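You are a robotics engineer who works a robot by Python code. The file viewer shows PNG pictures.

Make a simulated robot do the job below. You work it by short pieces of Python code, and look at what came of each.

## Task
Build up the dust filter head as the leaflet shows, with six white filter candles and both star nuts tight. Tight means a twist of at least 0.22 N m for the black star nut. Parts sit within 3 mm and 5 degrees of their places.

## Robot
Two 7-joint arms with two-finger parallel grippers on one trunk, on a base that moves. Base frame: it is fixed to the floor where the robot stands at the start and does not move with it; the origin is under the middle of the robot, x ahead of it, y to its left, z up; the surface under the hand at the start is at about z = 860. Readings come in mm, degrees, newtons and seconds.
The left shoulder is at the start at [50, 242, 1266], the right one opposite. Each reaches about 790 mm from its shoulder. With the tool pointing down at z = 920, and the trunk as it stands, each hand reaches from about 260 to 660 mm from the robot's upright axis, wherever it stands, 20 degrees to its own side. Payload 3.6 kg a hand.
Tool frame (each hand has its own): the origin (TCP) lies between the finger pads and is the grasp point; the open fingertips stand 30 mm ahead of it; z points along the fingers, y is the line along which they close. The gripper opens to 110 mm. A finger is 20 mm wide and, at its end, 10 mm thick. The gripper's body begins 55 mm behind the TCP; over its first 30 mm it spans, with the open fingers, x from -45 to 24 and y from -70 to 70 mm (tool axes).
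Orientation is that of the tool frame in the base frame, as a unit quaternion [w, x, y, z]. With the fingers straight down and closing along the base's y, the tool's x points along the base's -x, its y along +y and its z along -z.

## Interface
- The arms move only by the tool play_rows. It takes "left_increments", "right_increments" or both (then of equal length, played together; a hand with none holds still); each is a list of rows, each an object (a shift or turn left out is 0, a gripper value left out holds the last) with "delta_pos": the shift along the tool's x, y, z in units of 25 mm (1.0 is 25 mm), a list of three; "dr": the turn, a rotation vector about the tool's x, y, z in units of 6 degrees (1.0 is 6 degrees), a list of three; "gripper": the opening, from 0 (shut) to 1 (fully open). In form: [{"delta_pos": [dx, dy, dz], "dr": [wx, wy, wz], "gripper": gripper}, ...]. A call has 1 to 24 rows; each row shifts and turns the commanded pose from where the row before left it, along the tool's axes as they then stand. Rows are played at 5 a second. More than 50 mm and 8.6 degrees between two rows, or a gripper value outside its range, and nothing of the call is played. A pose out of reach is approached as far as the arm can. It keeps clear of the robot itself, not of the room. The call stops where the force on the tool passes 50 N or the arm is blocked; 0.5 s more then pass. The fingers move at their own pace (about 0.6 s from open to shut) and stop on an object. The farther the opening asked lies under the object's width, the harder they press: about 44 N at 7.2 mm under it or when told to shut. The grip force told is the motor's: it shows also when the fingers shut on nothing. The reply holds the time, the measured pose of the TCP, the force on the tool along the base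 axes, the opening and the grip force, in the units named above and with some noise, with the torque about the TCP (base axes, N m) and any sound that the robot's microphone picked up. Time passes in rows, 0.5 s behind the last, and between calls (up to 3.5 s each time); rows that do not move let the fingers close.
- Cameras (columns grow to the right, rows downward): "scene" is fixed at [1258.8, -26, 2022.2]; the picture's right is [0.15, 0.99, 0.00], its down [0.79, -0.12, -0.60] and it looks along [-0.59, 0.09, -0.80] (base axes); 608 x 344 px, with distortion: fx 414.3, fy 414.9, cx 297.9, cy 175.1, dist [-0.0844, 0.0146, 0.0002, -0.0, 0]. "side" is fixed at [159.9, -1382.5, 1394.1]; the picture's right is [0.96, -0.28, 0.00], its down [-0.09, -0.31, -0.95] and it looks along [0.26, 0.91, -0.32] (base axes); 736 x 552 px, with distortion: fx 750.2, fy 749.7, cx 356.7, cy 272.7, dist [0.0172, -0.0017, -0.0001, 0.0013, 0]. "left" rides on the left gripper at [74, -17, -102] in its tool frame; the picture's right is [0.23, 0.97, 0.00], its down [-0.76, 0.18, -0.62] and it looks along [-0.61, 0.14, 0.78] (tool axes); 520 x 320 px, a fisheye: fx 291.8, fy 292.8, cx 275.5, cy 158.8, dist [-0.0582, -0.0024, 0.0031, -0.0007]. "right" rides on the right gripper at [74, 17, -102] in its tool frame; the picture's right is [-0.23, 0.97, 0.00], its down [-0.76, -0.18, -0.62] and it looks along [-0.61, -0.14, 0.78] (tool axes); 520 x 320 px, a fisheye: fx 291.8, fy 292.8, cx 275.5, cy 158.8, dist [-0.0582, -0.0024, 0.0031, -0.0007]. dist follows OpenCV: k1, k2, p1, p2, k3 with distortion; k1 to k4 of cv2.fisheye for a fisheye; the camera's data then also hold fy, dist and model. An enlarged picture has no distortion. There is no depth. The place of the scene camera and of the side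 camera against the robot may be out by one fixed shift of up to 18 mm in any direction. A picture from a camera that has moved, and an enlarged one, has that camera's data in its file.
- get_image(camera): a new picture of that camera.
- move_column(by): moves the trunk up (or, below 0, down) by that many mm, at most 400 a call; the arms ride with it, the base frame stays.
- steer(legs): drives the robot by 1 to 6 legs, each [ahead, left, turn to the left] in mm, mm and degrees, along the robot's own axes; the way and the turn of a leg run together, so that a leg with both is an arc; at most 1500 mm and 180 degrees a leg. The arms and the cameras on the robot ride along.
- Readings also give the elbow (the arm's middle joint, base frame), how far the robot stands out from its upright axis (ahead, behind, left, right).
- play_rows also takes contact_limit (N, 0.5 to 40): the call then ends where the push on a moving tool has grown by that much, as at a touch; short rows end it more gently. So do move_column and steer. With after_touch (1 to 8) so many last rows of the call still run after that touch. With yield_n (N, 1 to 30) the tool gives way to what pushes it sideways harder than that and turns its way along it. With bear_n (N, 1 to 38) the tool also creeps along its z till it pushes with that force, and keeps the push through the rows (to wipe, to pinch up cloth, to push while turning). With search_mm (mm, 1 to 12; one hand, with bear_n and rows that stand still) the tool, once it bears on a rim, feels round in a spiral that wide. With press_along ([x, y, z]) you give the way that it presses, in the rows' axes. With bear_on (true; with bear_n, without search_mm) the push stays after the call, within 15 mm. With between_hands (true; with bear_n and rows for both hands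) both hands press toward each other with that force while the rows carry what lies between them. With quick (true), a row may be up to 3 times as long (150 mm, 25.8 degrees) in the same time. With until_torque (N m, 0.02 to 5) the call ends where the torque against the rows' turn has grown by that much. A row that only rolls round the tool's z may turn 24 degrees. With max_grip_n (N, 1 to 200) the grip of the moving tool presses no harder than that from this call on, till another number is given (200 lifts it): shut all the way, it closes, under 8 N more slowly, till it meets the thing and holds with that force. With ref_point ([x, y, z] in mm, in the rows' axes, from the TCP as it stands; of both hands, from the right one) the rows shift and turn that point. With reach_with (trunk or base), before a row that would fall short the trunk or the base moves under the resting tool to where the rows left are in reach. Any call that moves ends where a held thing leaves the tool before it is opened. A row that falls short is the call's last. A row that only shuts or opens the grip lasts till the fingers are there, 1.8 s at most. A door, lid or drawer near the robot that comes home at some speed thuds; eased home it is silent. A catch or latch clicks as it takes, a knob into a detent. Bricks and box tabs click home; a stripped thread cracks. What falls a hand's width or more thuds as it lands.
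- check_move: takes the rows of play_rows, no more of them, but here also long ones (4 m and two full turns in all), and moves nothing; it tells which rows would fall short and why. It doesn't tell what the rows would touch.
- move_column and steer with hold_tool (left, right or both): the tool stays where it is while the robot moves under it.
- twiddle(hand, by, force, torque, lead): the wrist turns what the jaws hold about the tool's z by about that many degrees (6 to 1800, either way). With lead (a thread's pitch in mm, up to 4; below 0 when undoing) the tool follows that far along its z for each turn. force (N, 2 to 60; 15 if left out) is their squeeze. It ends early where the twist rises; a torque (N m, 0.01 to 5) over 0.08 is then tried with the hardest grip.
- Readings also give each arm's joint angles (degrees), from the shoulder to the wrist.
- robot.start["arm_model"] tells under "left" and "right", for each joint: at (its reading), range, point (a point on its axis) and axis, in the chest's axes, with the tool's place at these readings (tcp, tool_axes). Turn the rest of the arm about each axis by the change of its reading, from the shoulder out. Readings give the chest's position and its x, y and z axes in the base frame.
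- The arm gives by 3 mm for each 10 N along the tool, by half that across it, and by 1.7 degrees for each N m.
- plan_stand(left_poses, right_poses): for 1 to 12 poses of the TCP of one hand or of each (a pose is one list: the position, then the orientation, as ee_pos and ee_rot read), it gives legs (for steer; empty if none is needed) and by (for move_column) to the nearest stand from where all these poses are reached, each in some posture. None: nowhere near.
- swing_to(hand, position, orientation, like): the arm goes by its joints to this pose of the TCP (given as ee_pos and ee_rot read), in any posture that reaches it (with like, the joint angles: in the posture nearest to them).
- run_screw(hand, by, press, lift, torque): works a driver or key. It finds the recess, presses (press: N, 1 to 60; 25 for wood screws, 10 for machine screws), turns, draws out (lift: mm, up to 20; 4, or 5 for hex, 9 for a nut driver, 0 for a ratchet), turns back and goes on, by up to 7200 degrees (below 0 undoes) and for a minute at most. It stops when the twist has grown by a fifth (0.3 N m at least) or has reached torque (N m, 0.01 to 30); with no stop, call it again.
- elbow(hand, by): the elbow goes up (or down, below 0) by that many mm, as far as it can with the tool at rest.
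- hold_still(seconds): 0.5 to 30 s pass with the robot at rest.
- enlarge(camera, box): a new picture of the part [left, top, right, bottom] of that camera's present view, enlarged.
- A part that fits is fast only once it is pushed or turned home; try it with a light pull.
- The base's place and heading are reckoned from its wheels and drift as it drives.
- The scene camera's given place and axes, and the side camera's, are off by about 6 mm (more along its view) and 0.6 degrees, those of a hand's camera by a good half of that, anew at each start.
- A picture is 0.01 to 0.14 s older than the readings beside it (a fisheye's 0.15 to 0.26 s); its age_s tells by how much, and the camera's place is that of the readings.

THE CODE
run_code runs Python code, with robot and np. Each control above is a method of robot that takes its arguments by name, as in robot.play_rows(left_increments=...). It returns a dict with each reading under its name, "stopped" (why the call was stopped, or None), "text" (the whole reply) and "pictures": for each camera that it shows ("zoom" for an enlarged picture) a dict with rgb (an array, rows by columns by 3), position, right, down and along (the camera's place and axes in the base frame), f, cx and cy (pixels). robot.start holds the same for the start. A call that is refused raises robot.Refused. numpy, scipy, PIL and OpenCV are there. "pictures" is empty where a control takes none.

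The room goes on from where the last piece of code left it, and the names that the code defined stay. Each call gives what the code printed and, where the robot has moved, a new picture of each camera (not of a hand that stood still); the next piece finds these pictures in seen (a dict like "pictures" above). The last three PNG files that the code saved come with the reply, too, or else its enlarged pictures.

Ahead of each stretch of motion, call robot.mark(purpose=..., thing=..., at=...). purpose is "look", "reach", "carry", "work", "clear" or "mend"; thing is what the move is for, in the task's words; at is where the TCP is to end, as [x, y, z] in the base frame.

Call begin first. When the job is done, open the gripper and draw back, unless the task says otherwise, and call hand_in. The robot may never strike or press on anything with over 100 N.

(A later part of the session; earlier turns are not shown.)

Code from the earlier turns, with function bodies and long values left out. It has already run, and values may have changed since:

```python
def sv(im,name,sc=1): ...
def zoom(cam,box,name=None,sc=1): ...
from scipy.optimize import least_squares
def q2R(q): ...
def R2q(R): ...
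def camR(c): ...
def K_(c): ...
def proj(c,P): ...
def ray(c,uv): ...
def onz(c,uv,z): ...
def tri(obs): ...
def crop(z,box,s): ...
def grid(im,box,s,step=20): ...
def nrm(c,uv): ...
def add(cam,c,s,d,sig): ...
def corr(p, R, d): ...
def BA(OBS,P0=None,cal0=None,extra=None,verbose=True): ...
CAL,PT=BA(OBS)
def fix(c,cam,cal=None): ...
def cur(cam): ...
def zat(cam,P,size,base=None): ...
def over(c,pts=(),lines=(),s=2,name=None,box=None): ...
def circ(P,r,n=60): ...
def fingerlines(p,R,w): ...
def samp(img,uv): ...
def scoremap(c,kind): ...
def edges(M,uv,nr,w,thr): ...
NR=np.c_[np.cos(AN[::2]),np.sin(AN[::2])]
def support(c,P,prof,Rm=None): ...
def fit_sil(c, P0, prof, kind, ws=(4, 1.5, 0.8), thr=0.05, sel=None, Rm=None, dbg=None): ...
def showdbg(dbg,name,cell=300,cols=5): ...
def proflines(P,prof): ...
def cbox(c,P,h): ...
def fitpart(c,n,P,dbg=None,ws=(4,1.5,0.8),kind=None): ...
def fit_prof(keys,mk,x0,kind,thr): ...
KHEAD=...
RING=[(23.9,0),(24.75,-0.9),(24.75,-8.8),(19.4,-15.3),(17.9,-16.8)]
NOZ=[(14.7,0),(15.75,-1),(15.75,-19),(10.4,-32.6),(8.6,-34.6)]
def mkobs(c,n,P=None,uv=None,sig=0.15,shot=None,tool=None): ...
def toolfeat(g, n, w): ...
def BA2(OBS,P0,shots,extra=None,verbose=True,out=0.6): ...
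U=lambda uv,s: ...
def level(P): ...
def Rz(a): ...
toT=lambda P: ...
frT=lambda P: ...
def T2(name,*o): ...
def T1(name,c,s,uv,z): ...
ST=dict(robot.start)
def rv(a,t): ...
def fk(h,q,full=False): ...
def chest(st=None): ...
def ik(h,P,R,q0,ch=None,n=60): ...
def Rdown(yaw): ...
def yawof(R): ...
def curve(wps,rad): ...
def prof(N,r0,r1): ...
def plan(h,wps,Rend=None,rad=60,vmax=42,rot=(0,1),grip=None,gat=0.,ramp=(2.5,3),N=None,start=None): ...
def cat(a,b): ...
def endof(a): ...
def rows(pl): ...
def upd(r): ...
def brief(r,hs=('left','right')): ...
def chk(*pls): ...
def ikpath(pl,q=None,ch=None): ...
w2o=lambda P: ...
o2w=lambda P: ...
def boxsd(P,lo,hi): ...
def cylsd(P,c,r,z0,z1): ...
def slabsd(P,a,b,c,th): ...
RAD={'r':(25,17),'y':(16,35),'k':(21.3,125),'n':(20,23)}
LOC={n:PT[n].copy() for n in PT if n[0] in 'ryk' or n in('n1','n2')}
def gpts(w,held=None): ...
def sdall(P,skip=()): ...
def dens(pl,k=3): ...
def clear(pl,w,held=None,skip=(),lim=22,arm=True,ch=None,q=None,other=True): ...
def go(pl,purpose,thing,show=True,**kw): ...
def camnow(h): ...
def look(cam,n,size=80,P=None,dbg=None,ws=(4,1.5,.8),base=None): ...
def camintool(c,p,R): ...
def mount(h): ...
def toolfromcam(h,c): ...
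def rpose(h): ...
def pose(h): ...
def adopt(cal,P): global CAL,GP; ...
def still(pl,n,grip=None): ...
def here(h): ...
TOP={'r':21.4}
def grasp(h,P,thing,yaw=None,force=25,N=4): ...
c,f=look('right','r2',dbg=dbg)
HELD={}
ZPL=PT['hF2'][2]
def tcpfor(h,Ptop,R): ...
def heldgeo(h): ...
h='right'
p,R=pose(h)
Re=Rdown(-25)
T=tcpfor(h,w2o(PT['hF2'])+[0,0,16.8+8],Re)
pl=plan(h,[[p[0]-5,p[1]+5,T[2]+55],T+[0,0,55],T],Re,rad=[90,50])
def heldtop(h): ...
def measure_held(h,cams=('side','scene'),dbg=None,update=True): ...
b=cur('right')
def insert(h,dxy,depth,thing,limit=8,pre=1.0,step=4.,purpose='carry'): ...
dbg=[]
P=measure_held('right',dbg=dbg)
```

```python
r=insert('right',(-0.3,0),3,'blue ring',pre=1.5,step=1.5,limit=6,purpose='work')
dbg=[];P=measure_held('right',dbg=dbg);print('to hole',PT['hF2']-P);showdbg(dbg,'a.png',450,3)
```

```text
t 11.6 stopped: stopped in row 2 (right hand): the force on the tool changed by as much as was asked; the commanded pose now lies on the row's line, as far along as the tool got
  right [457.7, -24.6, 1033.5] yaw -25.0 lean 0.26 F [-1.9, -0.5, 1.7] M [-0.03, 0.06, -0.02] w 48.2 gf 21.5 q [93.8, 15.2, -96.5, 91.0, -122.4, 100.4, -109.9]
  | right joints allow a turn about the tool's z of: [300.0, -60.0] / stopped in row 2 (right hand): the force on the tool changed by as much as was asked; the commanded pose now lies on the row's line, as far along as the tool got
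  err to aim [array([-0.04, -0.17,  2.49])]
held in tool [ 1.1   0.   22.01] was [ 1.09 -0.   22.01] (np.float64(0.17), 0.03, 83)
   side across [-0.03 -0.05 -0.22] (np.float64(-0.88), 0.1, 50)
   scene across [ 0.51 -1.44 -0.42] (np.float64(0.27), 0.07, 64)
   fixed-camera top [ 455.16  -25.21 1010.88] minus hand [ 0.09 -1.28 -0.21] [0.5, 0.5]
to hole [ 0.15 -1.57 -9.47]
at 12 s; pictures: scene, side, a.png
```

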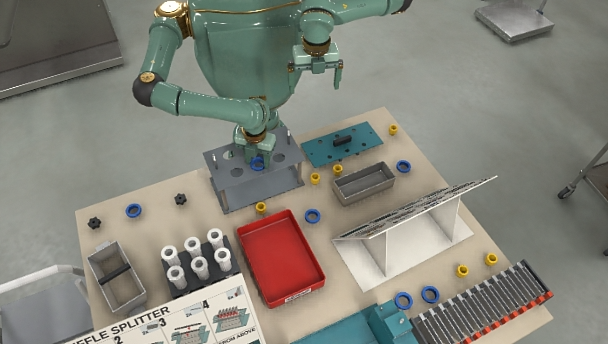

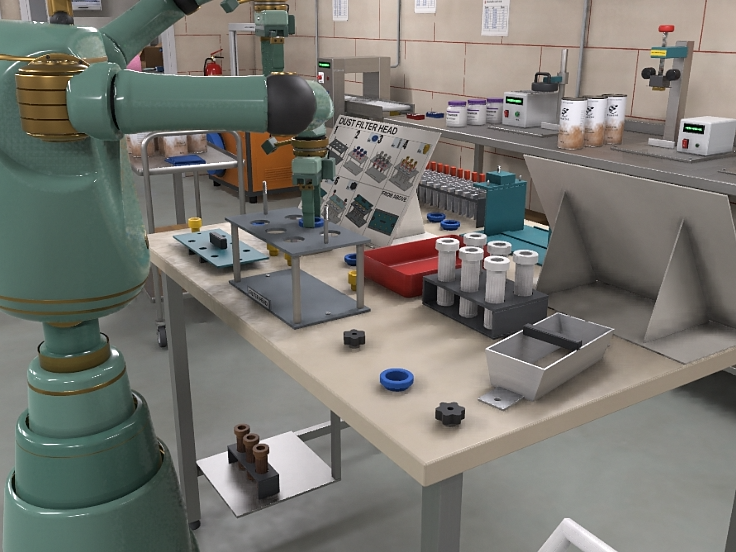

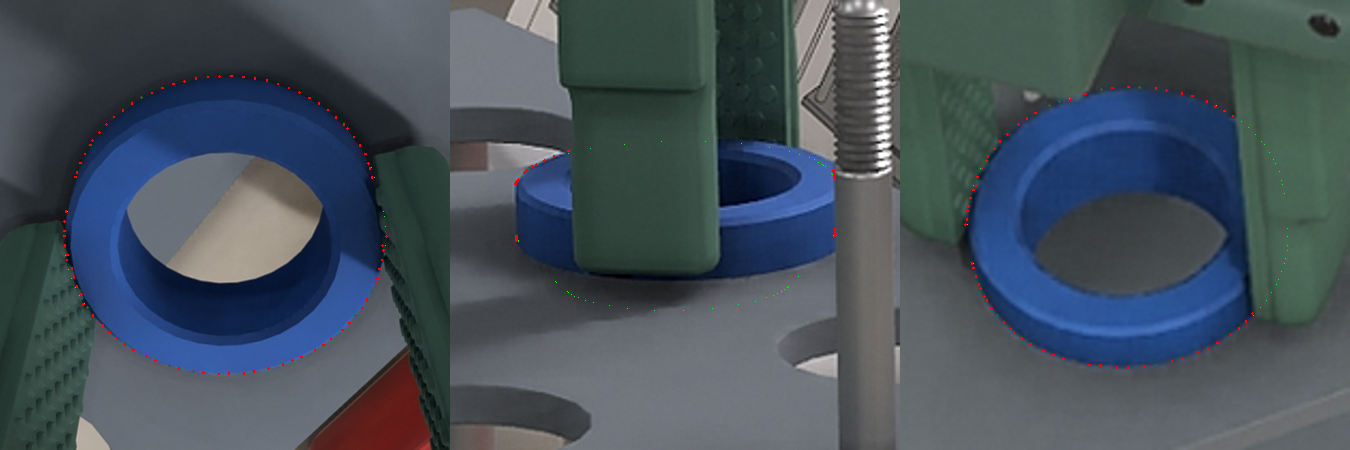

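```python
CMD={h:rpose(h)[0] for h in('left','right')};LOG=[]
def cmdpose(h):
    p,R=pose(h);return p+CMD[h]-rpose(h)[0],R
def go(pl,purpose,thing,show=True,**kw):
    pls=pl if isinstance(pl,list) else [pl]
    robot.mark(purpose=purpose,thing=thing,at=[round(float(x),1) for x in pls[0]['P'][-1]])
    rs={p['h']+'_increments':rows(p) for p in pls};n=len(list(rs.values())[0])
    for i in range(0,n,24):
        r=upd(robot.play_rows(**{k:v[i:i+24] for k,v in rs.items()},**kw))
        if r['stopped']: break
    for p in pls:
        h=p['h'];CMD[h]=rpose(h)[0] if (r['stopped'] or 'bear_n' in kw or 'yield_n' in kw) else CMD[h]+p['P'][-1]-p['P'][0]
        LOG.append((h,purpose,CMD[h].copy(),rpose(h)[0],pose(h)[0]))
    if show or r['stopped']: brief(r,[p['h'] for p in pls])
    if show: print('  err to aim',[pose(p['h'])[0]-p['P'][-1] for p in pls],'read-cmd',[rpose(p['h'])[0]-CMD[p['h']] for p in pls])
    return r
def startpl(h,cmd=True):
    p,R=cmdpose(h) if cmd else pose(h);return dict(h=h,P=np.array([p]),R=np.array([R]),G=[None])
def placed(h,P=None):
    n=HELD[h][0];LOC[n]=np.array(P) if P is not None else o2w(heldtop(h));del HELD[h];return n
def leave(h,w,wps,Rend,grip=None,gat=.3,rot=(.15,.9),**kw):
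    a=still(startpl(h),1,w);return cat(a,plan(h,wps,Rend,grip=grip,gat=gat,rot=rot,start=endof(a),**kw))
ZR=1010.7
placed('right',np.r_[PT['hF2'][:2],ZR])
h='right';p=cmdpose(h)[0];T=LOC['r1']+[0,0,TOP['r']+35]
pl=leave(h,62,[p+[0,0,105],[T[0],T[1],p[2]+105],T],Rdown(-30),grip=70,rad=[55,130])
clear(pl,62);print(chk(pl))
```

```text
q end [  87.   62. -105.   80. -113.   80. -154.] ikerr 0.0
  rows 20 clear: [(1.7, 'fing', 'frame', 'row 0.0'), (4.7, 'fing', 'r2', 'row 0.0'), (53, 'hand', 'other hand', '')]
every row is in reach
at 12 s; pictures: scene, side
```

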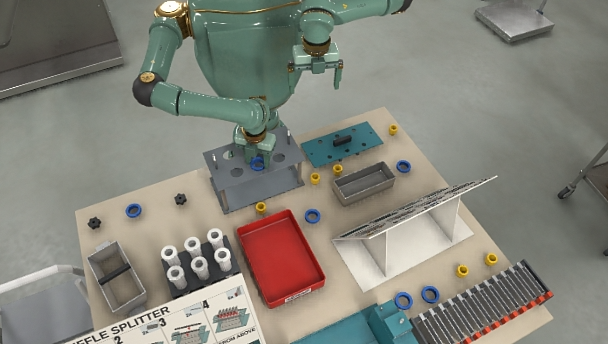

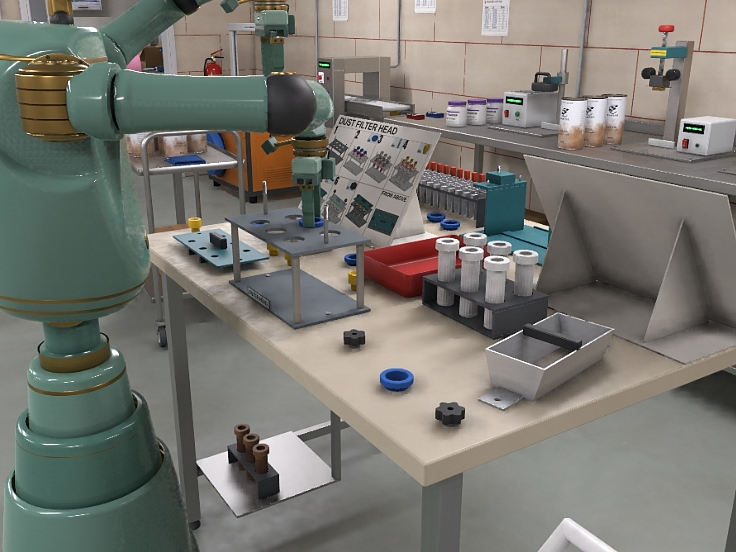

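```python
def release(h,w,thing):
    return go(still(startpl(h),1,w),'clear',thing,show=False)
release('right',62,'blue ring')
pl=plan(h,[p+[0,0,105],[T[0],T[1],p[2]+105],T],Rdown(-30),grip=70,gat=.3,rot=(.15,.9),rad=[55,130],start=cmdpose(h))
r=go(pl,'reach','blue ring')
dbg=[];c,f=look('right','r1',dbg=dbg)
RINGUP=RING[:3]
def seatfit(n,cams=('side','scene'),prof=None,kind=None,dbg=None):
    prof=prof or {'r':RINGUP,'k':KHEAD,'y':NOZ[:3]}[n[0]];kind=kind or {'r':'blue','k':'rgb','y':'yellow'}[n[0]];obs=[]
    for cam in cams:
        c=zat(cam,LOC[n],75);f=fit_sil(c,LOC[n],prof,kind,ws=(3,1.2,.7),thr=.04,dbg=dbg)
        if f: obs.append((c,proj(c,f[0])[0]));print('  ',cam,f[0]-LOC[n],f[1:])
    if len(obs)==2: P,e=tri(obs);print(n,'at',P,'off',P-LOC[n],e);return P
seatfit('r2',dbg=dbg);showdbg(dbg,'a.png',400,3)
```

```text
t 16.9 stopped: None
  right [487.9, -447.7, 935.0] yaw -29.7 lean 0.32 F [0.3, -0.1, 0.2] M [-0.03, 0.01, -0.02] w 70.2 gf 0.0 q [85.6, 61.0, -103.7, 78.0, -112.4, 80.2, -155.9]
  | right joints allow a turn about the tool's z of: [350.0, -20.0]
  err to aim [array([-0.54, -1.89, -0.92])] read-cmd [array([ 3.13, -0.7 , -0.56])]
right r1 across [-0.82 -0.44 -0.17] on z [-0.88 -0.39] (np.float64(0.15), 0.03, 90)
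   side [-0.59  0.15  0.07] (np.float64(-0.83), 0.13, 51)
   scene [ 0.17  0.1  -0.13] (np.float64(0.25), 0.05, 90)
r2 at [ 454.93  -25.29 1010.52] off [-0.3   0.21 -0.18] [0.4, 0.4]
at 17 s; pictures: scene, right, side, a.png
```

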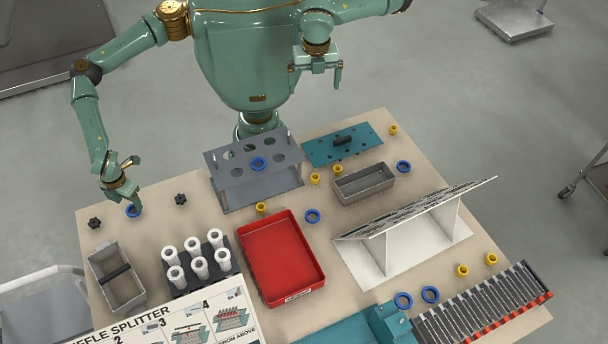

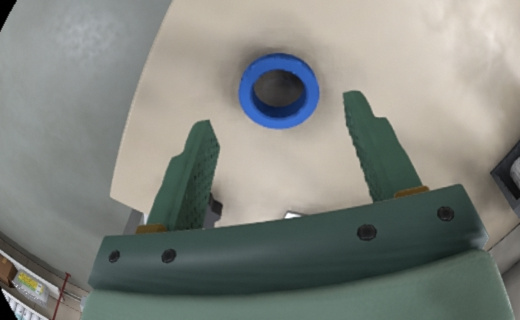

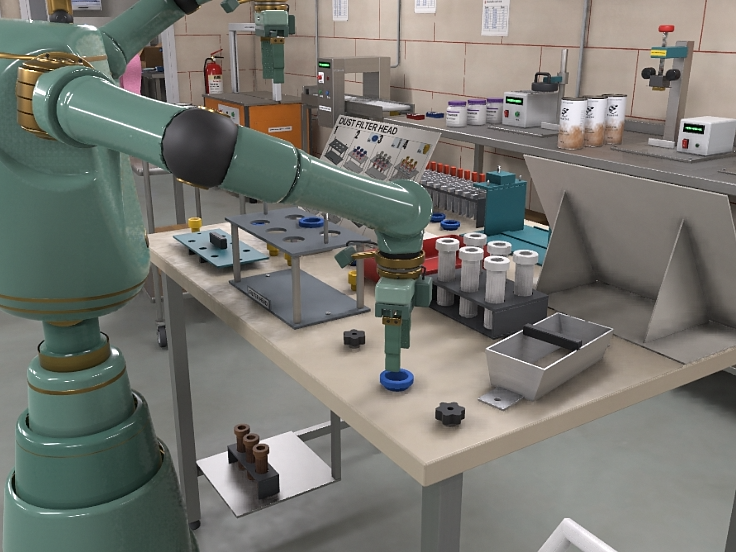

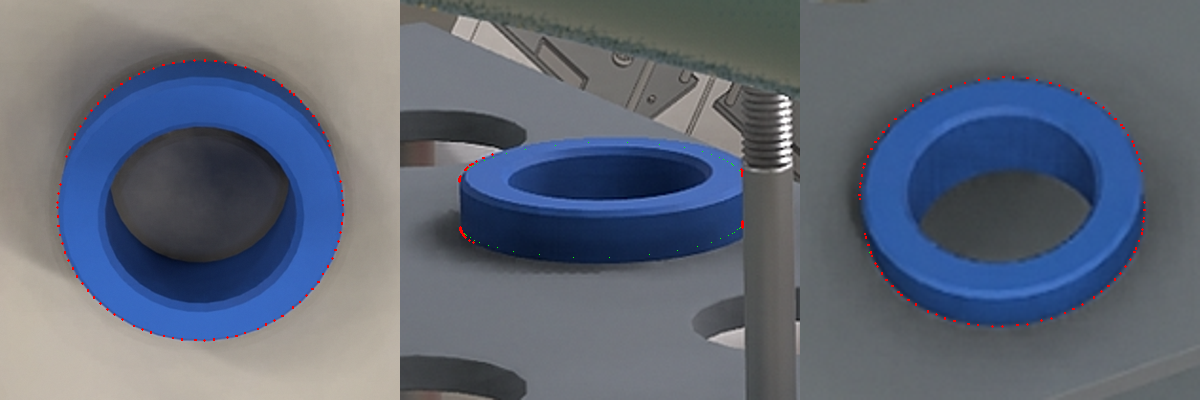

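```python
def fit_sil(c,P0,prof,kind,ws=(4,1.5,0.8),thr=0.05,sel=None,Rm=None,dbg=None,sw=2.5):
    M=scoremap(c,kind);P=np.array(P0,float);D=np.linalg.norm(P-c['position']);ppm=c['f']/((P-c['position'])@c['along'])
    v=(P-c['position'])/D;e1=np.cross(c['down'],v);e1/=np.linalg.norm(e1);e2=np.cross(v,e1);x=np.zeros(3)
    mod=lambda x:support(c,P+x[0]*e1+x[1]*e2,prof,Rm)+x[2]*ppm*NR
    m=mod(x);sp=np.minimum(np.linalg.norm(m-np.roll(m,1,0),axis=1),np.linalg.norm(m-np.roll(m,-1,0),axis=1));wt=np.sqrt(np.clip(sp/sp.mean(),.3,2.5))
    for w in ws:
        E,ok=edges(M,mod(x),NR,max(w*ppm,2.0),thr)
        if sel is not None: ok&=sel(NR)
        if ok.sum()<8: return None
        fs=max(w/6,0.12);f0=lambda x:((mod(x)-E)*NR).sum(1)[ok]/ppm
        def f(x):
            r=f0(x);return np.r_[wt[ok]*fs*np.sign(r)*np.sqrt(np.log1p((r/fs)**2)),x[2]*sw]
        x=least_squares(f,x).x
    r=f0(x);Pn=P+x[0]*e1+x[1]*e2
    if dbg is not None: dbg.append((c,E[ok],mod(x)))
    return Pn,round(float(x[2]),2),round(float(np.median(abs(r))),2),int((abs(r)<0.35).sum())
CMD={'right':T.copy(),'left':pose('left')[0]}
def cmdpose(h): return CMD[h].copy(),pose(h)[1]
def go(pl,purpose,thing,show=True,**kw):
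    pls=pl if isinstance(pl,list) else [pl]
    robot.mark(purpose=purpose,thing=thing,at=[round(float(x),1) for x in pls[0]['P'][-1]])
    rs={p['h']+'_increments':rows(p) for p in pls};n=len(list(rs.values())[0])
    for i in range(0,n,24):
        r=upd(robot.play_rows(**{k:v[i:i+24] for k,v in rs.items()},**kw))
        if r['stopped']: break
    for p in pls:
        h=p['h'];CMD[h]=pose(h)[0] if (r['stopped'] or 'bear_n' in kw or 'yield_n' in kw) else CMD[h]+p['P'][-1]-p['P'][0]
        LOG.append((h,purpose,CMD[h].copy(),rpose(h)[0],pose(h)[0]))
    if show or r['stopped']: brief(r,[p['h'] for p in pls])
    if show: print('  err to aim',[pose(p['h'])[0]-p['P'][-1] for p in pls],'true-cmd',[pose(p['h'])[0]-CMD[p['h']] for p in pls])
    return r
def onplane(c,Pf,z):
    v=Pf-c['position'];return c['position']+v*(z-c['position'][2])/v[2]
NAME={'r':'blue ring','k':'white filter candle','y':'yellow nozzle','n':'black star nut'}
def pick(h,n,force=25,N=3,dz=-0.3,yaw=None):
    dbg=[];c,f=look(h,n,dbg=dbg);Pt=onplane(c,f[0],LOC[n][2]);assert np.linalg.norm(Pt-w2o(LOC[n]))<6 and f[3]>35
    r=grasp(h,Pt+[0,0,TOP[n[0]]+dz],NAME[n[0]],yaw=yaw,force=force,N=N)
    p,R=pose(h);HELD[h]=(n,R.T@(Pt-p));measure_held(h,cams=(),dbg=dbg);showdbg(dbg,'a.png',400);return r
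r=pick('right','r1')
def carryplan(h,hole,zbot,yaw,ztop,rad=[90,50],via=None,rot=(0.1,.85),hover=10,lift=None):
    n,o=HELD[h];Re=Rdown(yaw);T=tcpfor(h,w2o(np.r_[PT[hole][:2],zbot+hover+RAD[n[0]][1]]),Re);p,R=cmdpose(h)
    wps=[[p[0],p[1],lift or ztop]]+(via or [])+[[T[0],T[1],ztop],T]
    pl=plan(h,wps,Re,rad=rad,rot=rot,start=(p,R),ramp=(2.5,4));clear(pl,ST[h+'_grip_width'],heldgeo(h),skip=(n,));print(chk(pl));return pl
pl=carryplan('right','hN1',ZPL,-30,1150,rad=[130,70])
```

```text
right r1 across [-0.82 -0.44 -0.17] on z [-0.88 -0.39] (0.14, 0.03, 90)
t 18.9 stopped: None
  right [486.7, -446.5, 899.8] yaw -29.9 lean 0.32 F [1.1, 0.4, -0.2] M [0.01, 0.02, -0.02] w 49.1 gf 16.6 q [81.0, 58.6, -103.4, 74.7, -111.9, 75.2, -154.0]
  | right joints allow a turn about the tool's z of: [350.0, -20.0]
  err to aim [array([2.14, 0.32, 0.63])] true-cmd [array([ 1.59, -1.56, -0.3 ])]
held in tool [-0.13 -0.36 21.72] was [ 1.79 -1.27 21.72] (0.13, 0.06, 87)
  q end [  95.   34.  -95.  114. -124.  103. -102.] ikerr 0.0
  rows 18 clear: [(0.5, 'held', 'table', 'row 0.0'), (9.2, 'fing', 'table', 'row 0.0'), (10.3, 'held', 'frame', 'row 18.0'), (19.0, 'fing', 'frame', 'row 18.0'), (147, 'hand', 'other hand', '')]
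every row is in reach
at 19 s; pictures: scene, right, side, a.png
```

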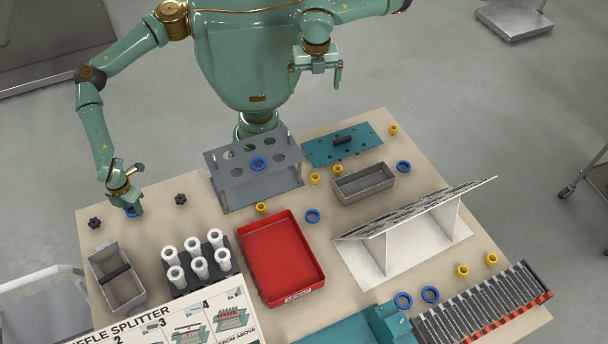

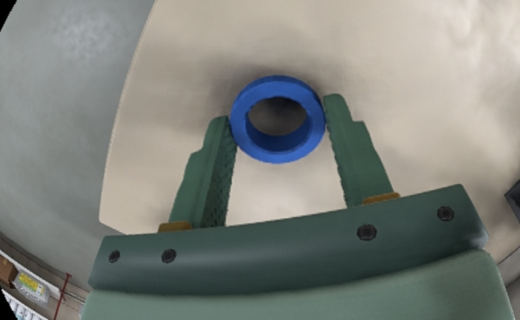

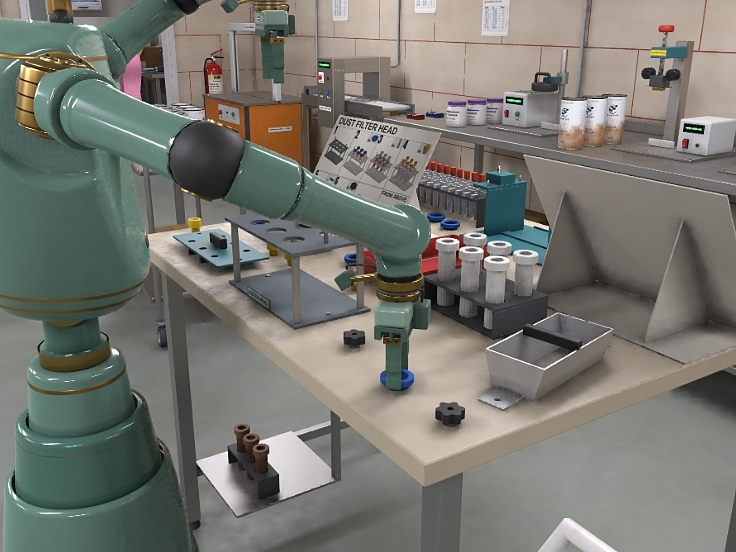

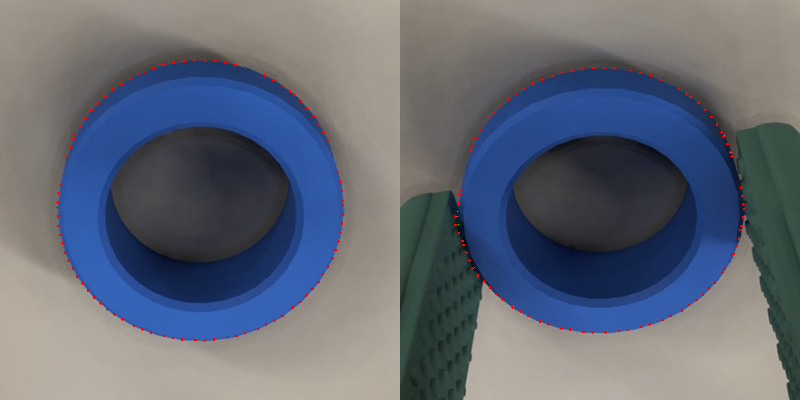

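```python
r=go(still(pl,2),'carry','blue ring')
def refs(h,names,dbg=None):
    b=cur(h);D=[]
    for n in names:
        P=w2o(LOC[n] if n in LOC else PT[n]);c0=fix(b,h);uv=proj(c0,P)[0]
        if not(15<uv[0]<505 and -25<uv[1]<215): print('  ',n,'out of view',uv);continue
        c=zat(h,P,75,base=b)
        if n[0]=='r' and P[2]>1000: f=fit_sil(c,P,RINGUP,'blue',ws=(3,1.2,.7),dbg=dbg)
        elif n[0]=='y' and P[2]>1000: f=fit_sil(c,P,NOZ[:3],'yellow',ws=(3,1.2,.7),dbg=dbg)
        else: f=fitpart(c,n,P,dbg,ws=(3,1.2,.7))
        if f is None: print('  ',n,'no fit');continue
        d=onplane(c,f[0],P[2])-P;print('  ',n,'seen at',d[:2],f[1:])
        if f[3]>=45: D.append(d)
    return np.median(D,0) if D else None
def hovercheck(h,hole,names,cams=('side','scene')):
    dbg=[];P=measure_held(h,cams=cams,dbg=dbg);d=refs(h,names,dbg);showdbg(dbg,'a.png',350,4)
    e=w2o(np.r_[AIM[hole],0])-heldtop(h)+(d if d is not None else 0);print('ref shift',d,'-> move',e[:2],'bottom z',heldtop(h)[2]-RAD[HELD[h][0][0]][1]);return e[:2]
AIM={n:PT[n][:2].copy() for n in PT if n[0]=='h'}
e=hovercheck('right','hN1',['hN2','hF1','r2'])
```

```text
t 23.3 stopped: None
  right [402.1, -115.4, 1051.0] yaw -29.9 lean 0.11 F [-0.1, 0.4, -0.1] M [-0.01, 0.03, 0.0] w 49.0 gf 26.1 q [96.0, 34.2, -96.6, 114.5, -123.1, 101.4, -101.2]
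  | right joints allow a turn about the tool's z of: [300.0, -80.0]
  err to aim [array([-1.29, -0.88,  0.01])] true-cmd [array([-1.29, -0.88,  0.01])]
held in tool [-0.19 -0.21 21.72] was [-0.13 -0.36 21.72] (0.27, 0.05, 89)
   side across [0.85 0.1  0.99] (0.05, 0.08, 67)
   scene across [-0.17 -1.66  0.3 ] (0.01, 0.06, 51)
   fixed-camera top [ 401.14 -115.88 1029.99] minus hand [ 0.62 -1.53  1.36] [0.1, 0.1]
   hN2 seen at [-0.94  0.73] (-0.03, 0.1, 43)
   hF1 seen at [-1.55  1.05] (0.06, 0.08, 43)
   r2 seen at [-1.33  0.61] (0.09, 0.05, 90)
ref shift [-1.33  0.61  0.  ] -> move [-0.19  1.41] bottom z 1011.6274309106518
at 23 s; pictures: scene, right, side, a.png
```

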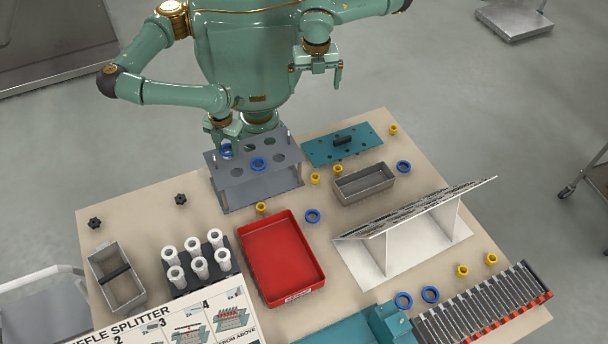

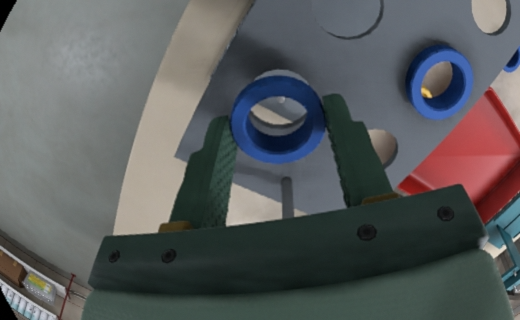

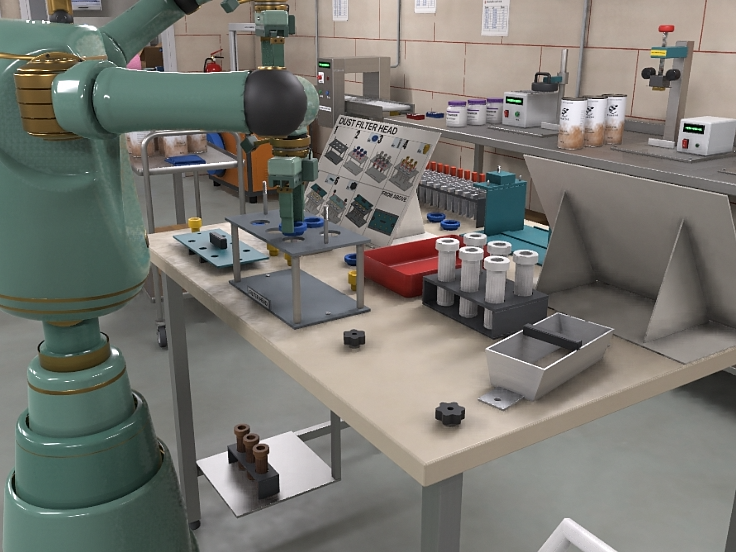

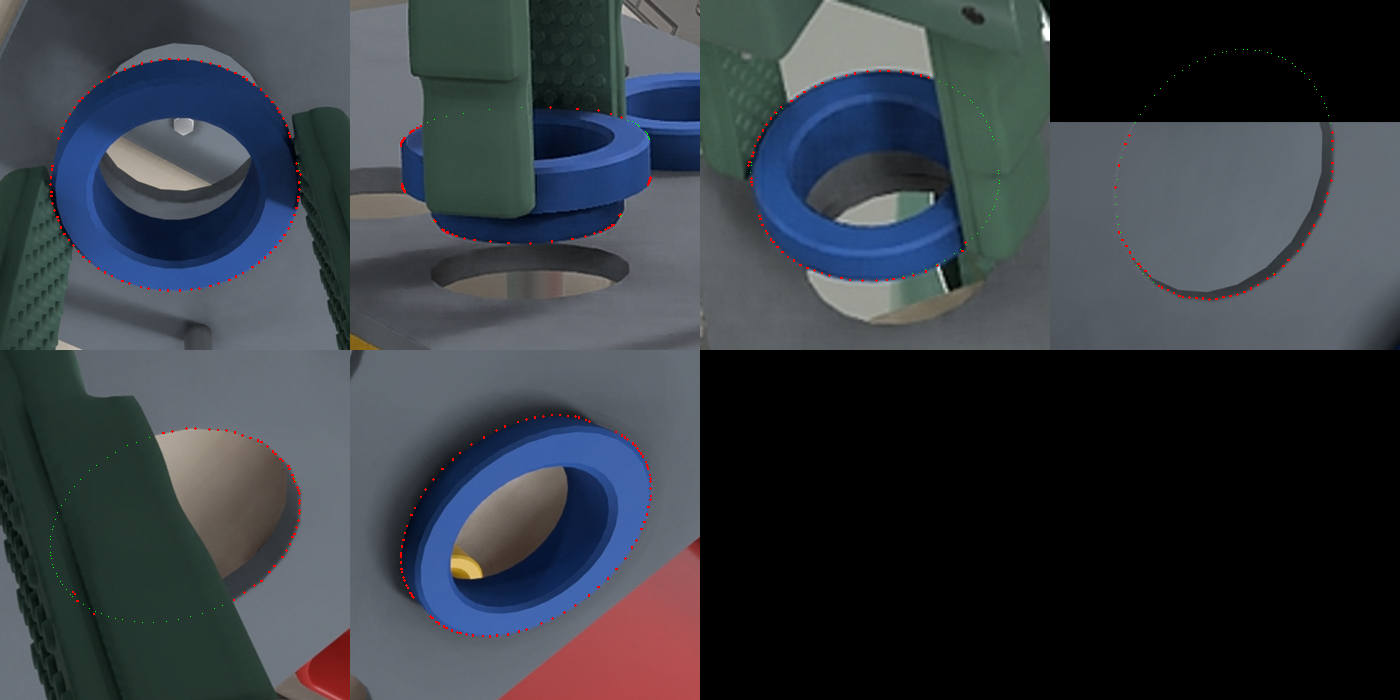

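```python
r=insert('right',(0.5,2.2),23,'blue ring',pre=4,step=4,limit=6)
def fixedtop(h,prof=None,dbg=None,cams=('side','scene')):
    n=HELD[h][0];P=o2w(heldtop(h));obs=[];kind={'r':'blue','k':'rgb','y':'yellow'}[n[0]];prof=prof or {'r':RING,'k':KHEAD,'y':NOZ}[n[0]]
    for cam in cams:
        c=zat(cam,P,75);f=fit_sil(c,P,prof,kind,ws=(3.5,1.2,.7),thr=.04,dbg=dbg)
        if f: print('  ',cam,'across',f[0]-P,f[1:]);obs.append((c,proj(c,f[0])[0]))
    if len(obs)==2: Pt,e=tri(obs);print('   top by fixed cameras',Pt,'minus hand',Pt-P,e);return Pt
dbg=[];Pt=fixedtop('right',RINGUP,dbg);print(Pt-PT['hN1']);showdbg(dbg,'a.png',450)
```

```text
t 25.2 stopped: stopped in row 6 (right hand): the force on the tool changed by as much as was asked; the commanded pose now lies on the row's line, as far along as the tool got
  right [403.3, -112.3, 1032.1] yaw -29.9 lean 0.11 F [-1.6, 0.2, 1.1] M [0.0, 0.0, 0.03] w 49.0 gf 26.0 q [93.9, 33.5, -97.8, 113.5, -124.7, 99.4, -100.3]
  | right joints allow a turn about the tool's z of: [300.0, -80.0] / stopped in row 6 (right hand): the force on the tool changed by as much as was asked; the commanded pose now lies on the row's line, as far along as the tool got
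  err to aim [array([ 1.45, -0.58,  4.97])] true-cmd [array([0., 0., 0.])]
   side across [-0.06  0.08  0.23] (0.06, 0.05, 79)
   scene across [-0.44 -0.49  0.42] (0.21, 0.1, 58)
   top by fixed cameras [ 402.28 -113.23 1011.07] minus hand [-0.26 -0.51  0.47] [0.1, 0.1]
[0.61 0.31 9.45]
at 25 s; pictures: scene, right, side, a.png
```

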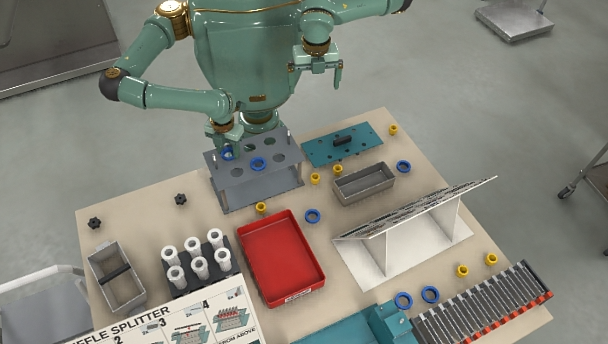

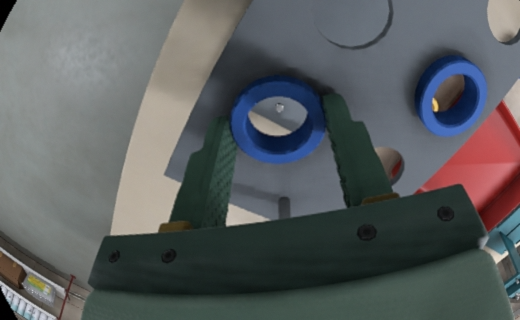

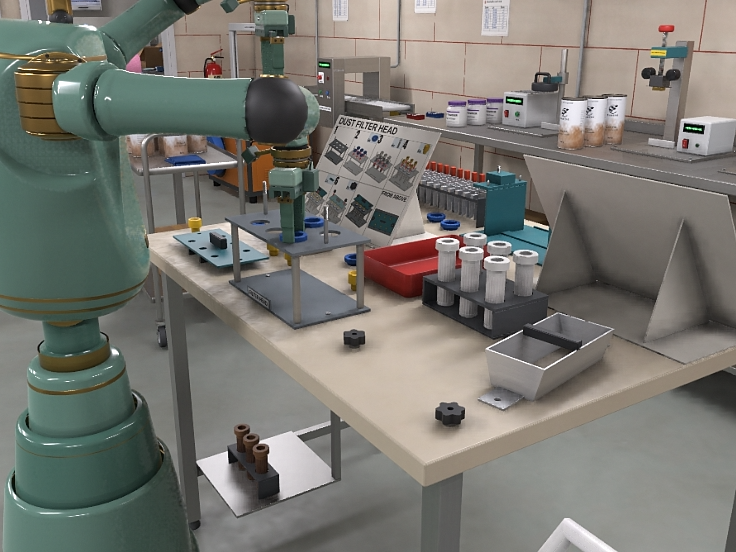

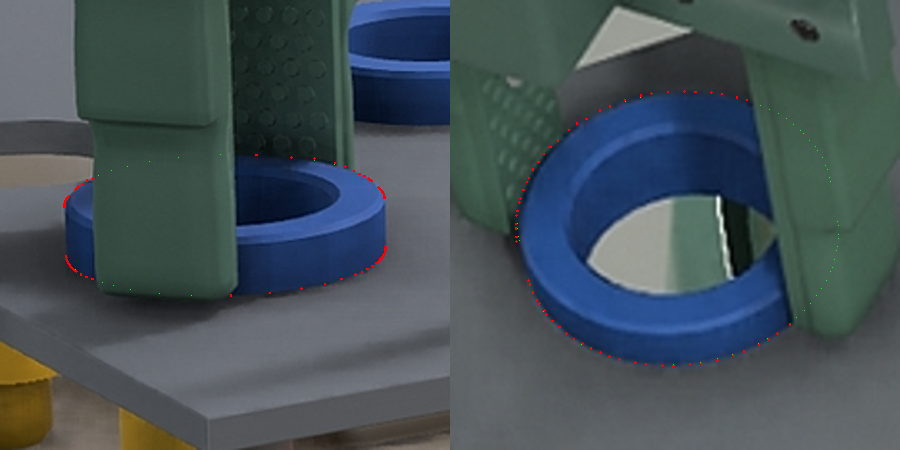

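```python
placed('right',np.r_[Pt[:2],ZR]);h='right'
p=cmdpose(h)[0]
pl=leave(h,62,[p+[0,0,130],[400,-270,1215]],Rdown(-25),rad=[70],grip=None)
clear(pl,62);t=chk(pl);print(t);assert 'every row' in t
r=go(pl,'clear','blue ring')
def reachplan(h,n,yaw,w,ztop,rad=[55,130],up=True,hover=35,via=None,rot=(.1,.85),gat=.25,top=None):
    p,R=cmdpose(h);T=w2o(LOC[n]+[0,0,(top or TOP[n[0]])+hover])
    wps=([[p[0],p[1],ztop]] if up else [])+(via or [])+[[T[0],T[1],ztop],T]
    pl=still(plan(h,wps,Rdown(yaw),grip=w,gat=gat if up else 0,rot=rot,rad=rad,start=(p,R),ramp=(2.5,3.5)),1)
    clear(pl,max(w,ST[h+'_grip_width']) if not up else w)
    d=plan(h,[T-[0,0,hover]],start=endof(pl));clear(d,w,skip=(n,'table'),other=False,q=ikpath(pl)[-1][0])
    print(chk(cat(pl,d)));return pl
pl=reachplan('left','r3',-29,70,1080,rad=[110],up=False)
```

```text
q end [ 122.   58.  -98.  114. -112.  122. -141.] ikerr 0.0
  rows 11 clear: [(0.9, 'fing', 'frame', 'row 0.0'), (5.3, 'fing', 'r1', 'row 0.0'), (144, 'hand', 'other hand', '')]
every row is in reach
t 28.1 stopped: None
  right [401.3, -272.1, 1214.2] yaw -25.1 lean 0.32 F [0.1, -0.1, 0.2] M [-0.02, 0.02, 0.02] w 61.7 gf 0.0 q [122.7, 58.1, -98.5, 113.6, -111.7, 121.3, -140.9]
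  | right joints allow a turn about the tool's z of: [340.0, -30.0]
  err to aim [array([-0.89, -0.9 , -1.2 ])] true-cmd [array([-0.89, -0.9 , -1.2 ])]
  q end [ 80.  12. -91.  50. 109. -93.  37.] ikerr 0.0
  rows 14 clear: [(7.8, 'fing', 'tray', 'row 12.3'), (284, 'hand', 'other hand', '')]
  q end [ 77.   9. -91.  43. 107. -89.  33.] ikerr 0.0
  rows 1 clear: [(16.4, 'fing', 'tray', 'row 0.7')]
every row is in reach
at 28 s; pictures: scene, right, side
```

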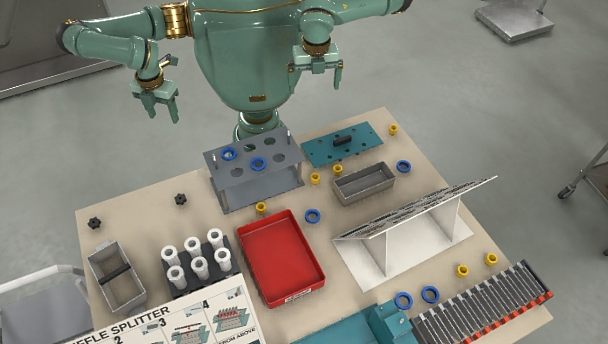

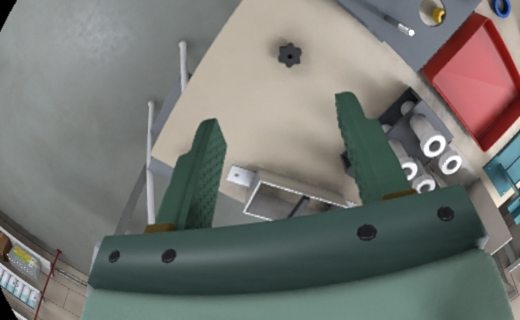

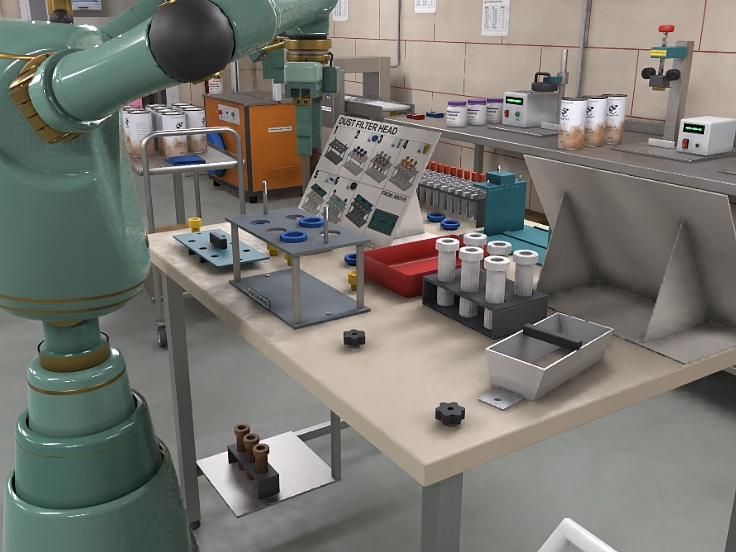

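```python
z=zoom('side',[298,110,420,202],'b.png',1.8)
r=go(pl,'reach','blue ring')
dbg=[];c,f=look('left','r3',dbg=dbg);seatfit('r1',dbg=dbg);showdbg(dbg,'a.png',400)
```

```text
t 31.7 stopped: None
  left [587.1, 126.9, 938.0] yaw -29.2 lean 0.26 F [-0.3, 0.3, 0.9] M [0.03, 0.0, -0.02] w 69.7 gf 0.1 q [80.8, 12.9, -91.3, 51.2, 110.0, -93.4, 38.1]
  | left joints allow a turn about the tool's z of: [210.0, -140.0]
  err to aim [array([-0.84, -0.06,  0.88])] true-cmd [array([-0.84, -0.06,  0.88])]
left r3 across [-0.11  0.47 -0.12] on z [-0.16  0.48] (-0.23, 0.04, 90)
   side [0.03 0.01 0.06] (0.09, 0.03, 90)
   scene [-0.06  0.17  0.04] (0.23, 0.05, 90)
r1 at [ 402.3  -113.08 1010.76] off [0.02 0.15 0.06] [0.1, 0.1]
at 32 s; pictures: scene, left, side, b.png, a.png
```

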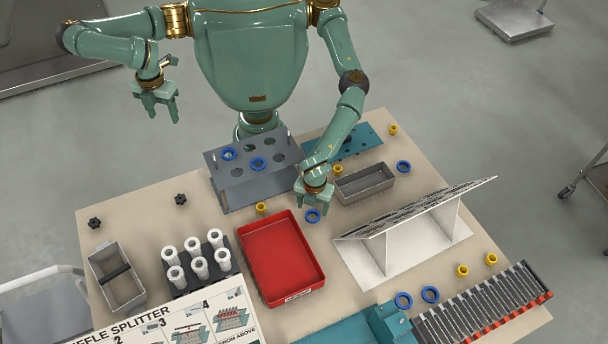

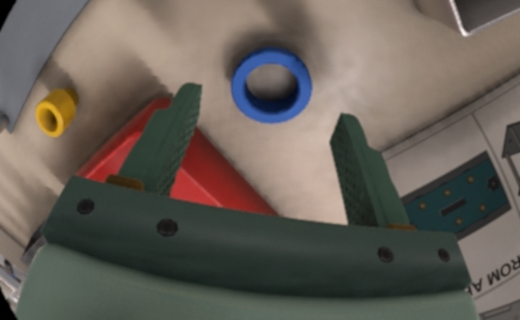

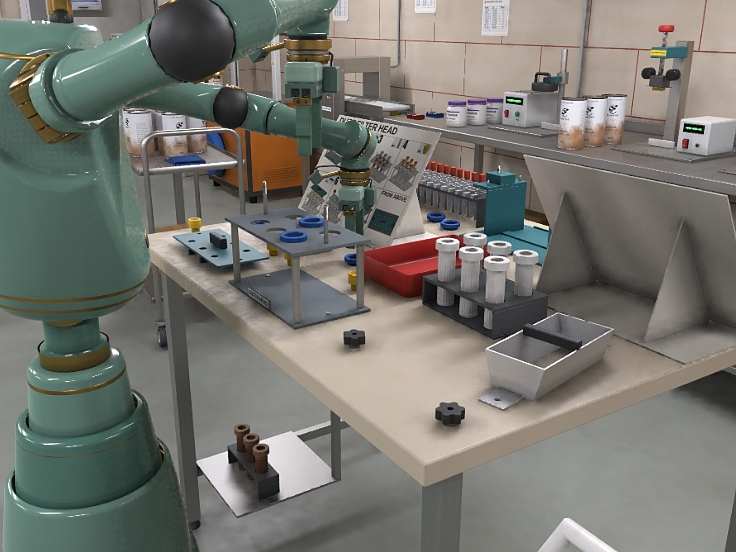

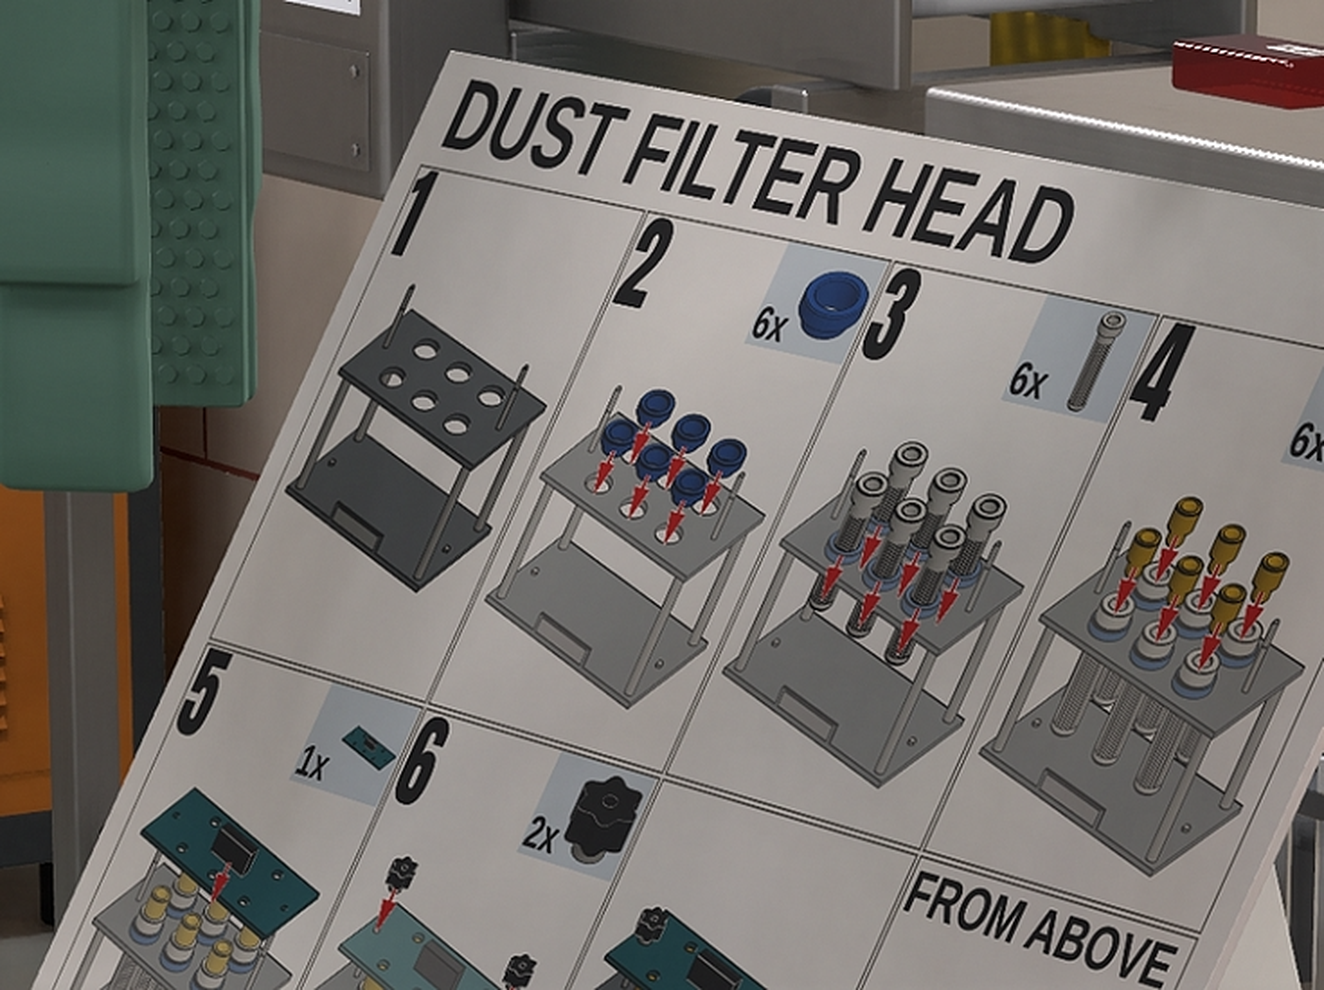

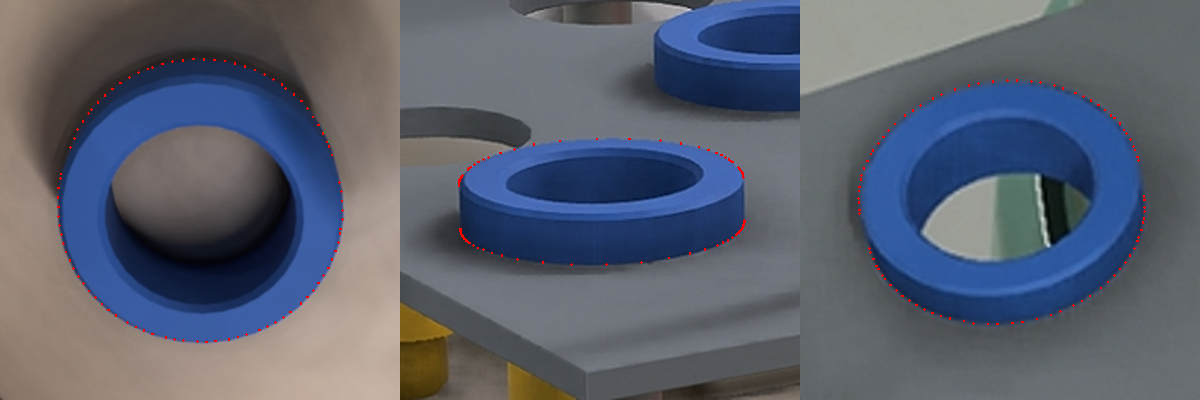

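```python
LOC['r1']=np.array([402.3,-113.1,ZR]);LOC['r2']=np.array([455.1,-25.3,ZR])
r=pick('left','r3',dz=-1.3)
pl=carryplan('left','hN2',ZPL,-29,1125,rad=[110,55])
```

```text
left r3 across [-0.11  0.46 -0.12] on z [-0.16  0.48] (-0.23, 0.04, 90)
t 34.1 stopped: None
  left [588.3, 128.7, 900.0] yaw -29.2 lean 0.16 F [-0.5, -0.1, 0.4] M [-0.02, -0.03, 0.0] w 47.6 gf 21.5 q [76.8, 10.2, -91.0, 45.0, 106.1, -88.8, 33.2]
  | left joints allow a turn about the tool's z of: [200.0, -140.0]
  err to aim [array([-0.72,  1.54,  0.45])] true-cmd [array([-1.56,  1.48,  1.33])]
held in tool [-0.4  -0.15 20.55] was [-1.36 -1.05 20.55] (-0.02, 0.04, 82)
  q end [ 97.   5. -98.  97. 122. -99.  93.] ikerr 0.0
  rows 16 clear: [(-1.1, 'held', 'table', 'row 0.0'), (6.4, 'fing', 'table', 'row 0.0'), (10.3, 'held', 'frame', 'row 16.0'), (17.9, 'fing', 'frame', 'row 16.0'), (19.7, 'fing', 'r1', 'row 16.0'), (19.8, 'held', 'r1', 'row 16.0'), (127, 'hand', 'other hand', '')]
every row is in reach
at 34 s; pictures: scene, left, side, a.png
```

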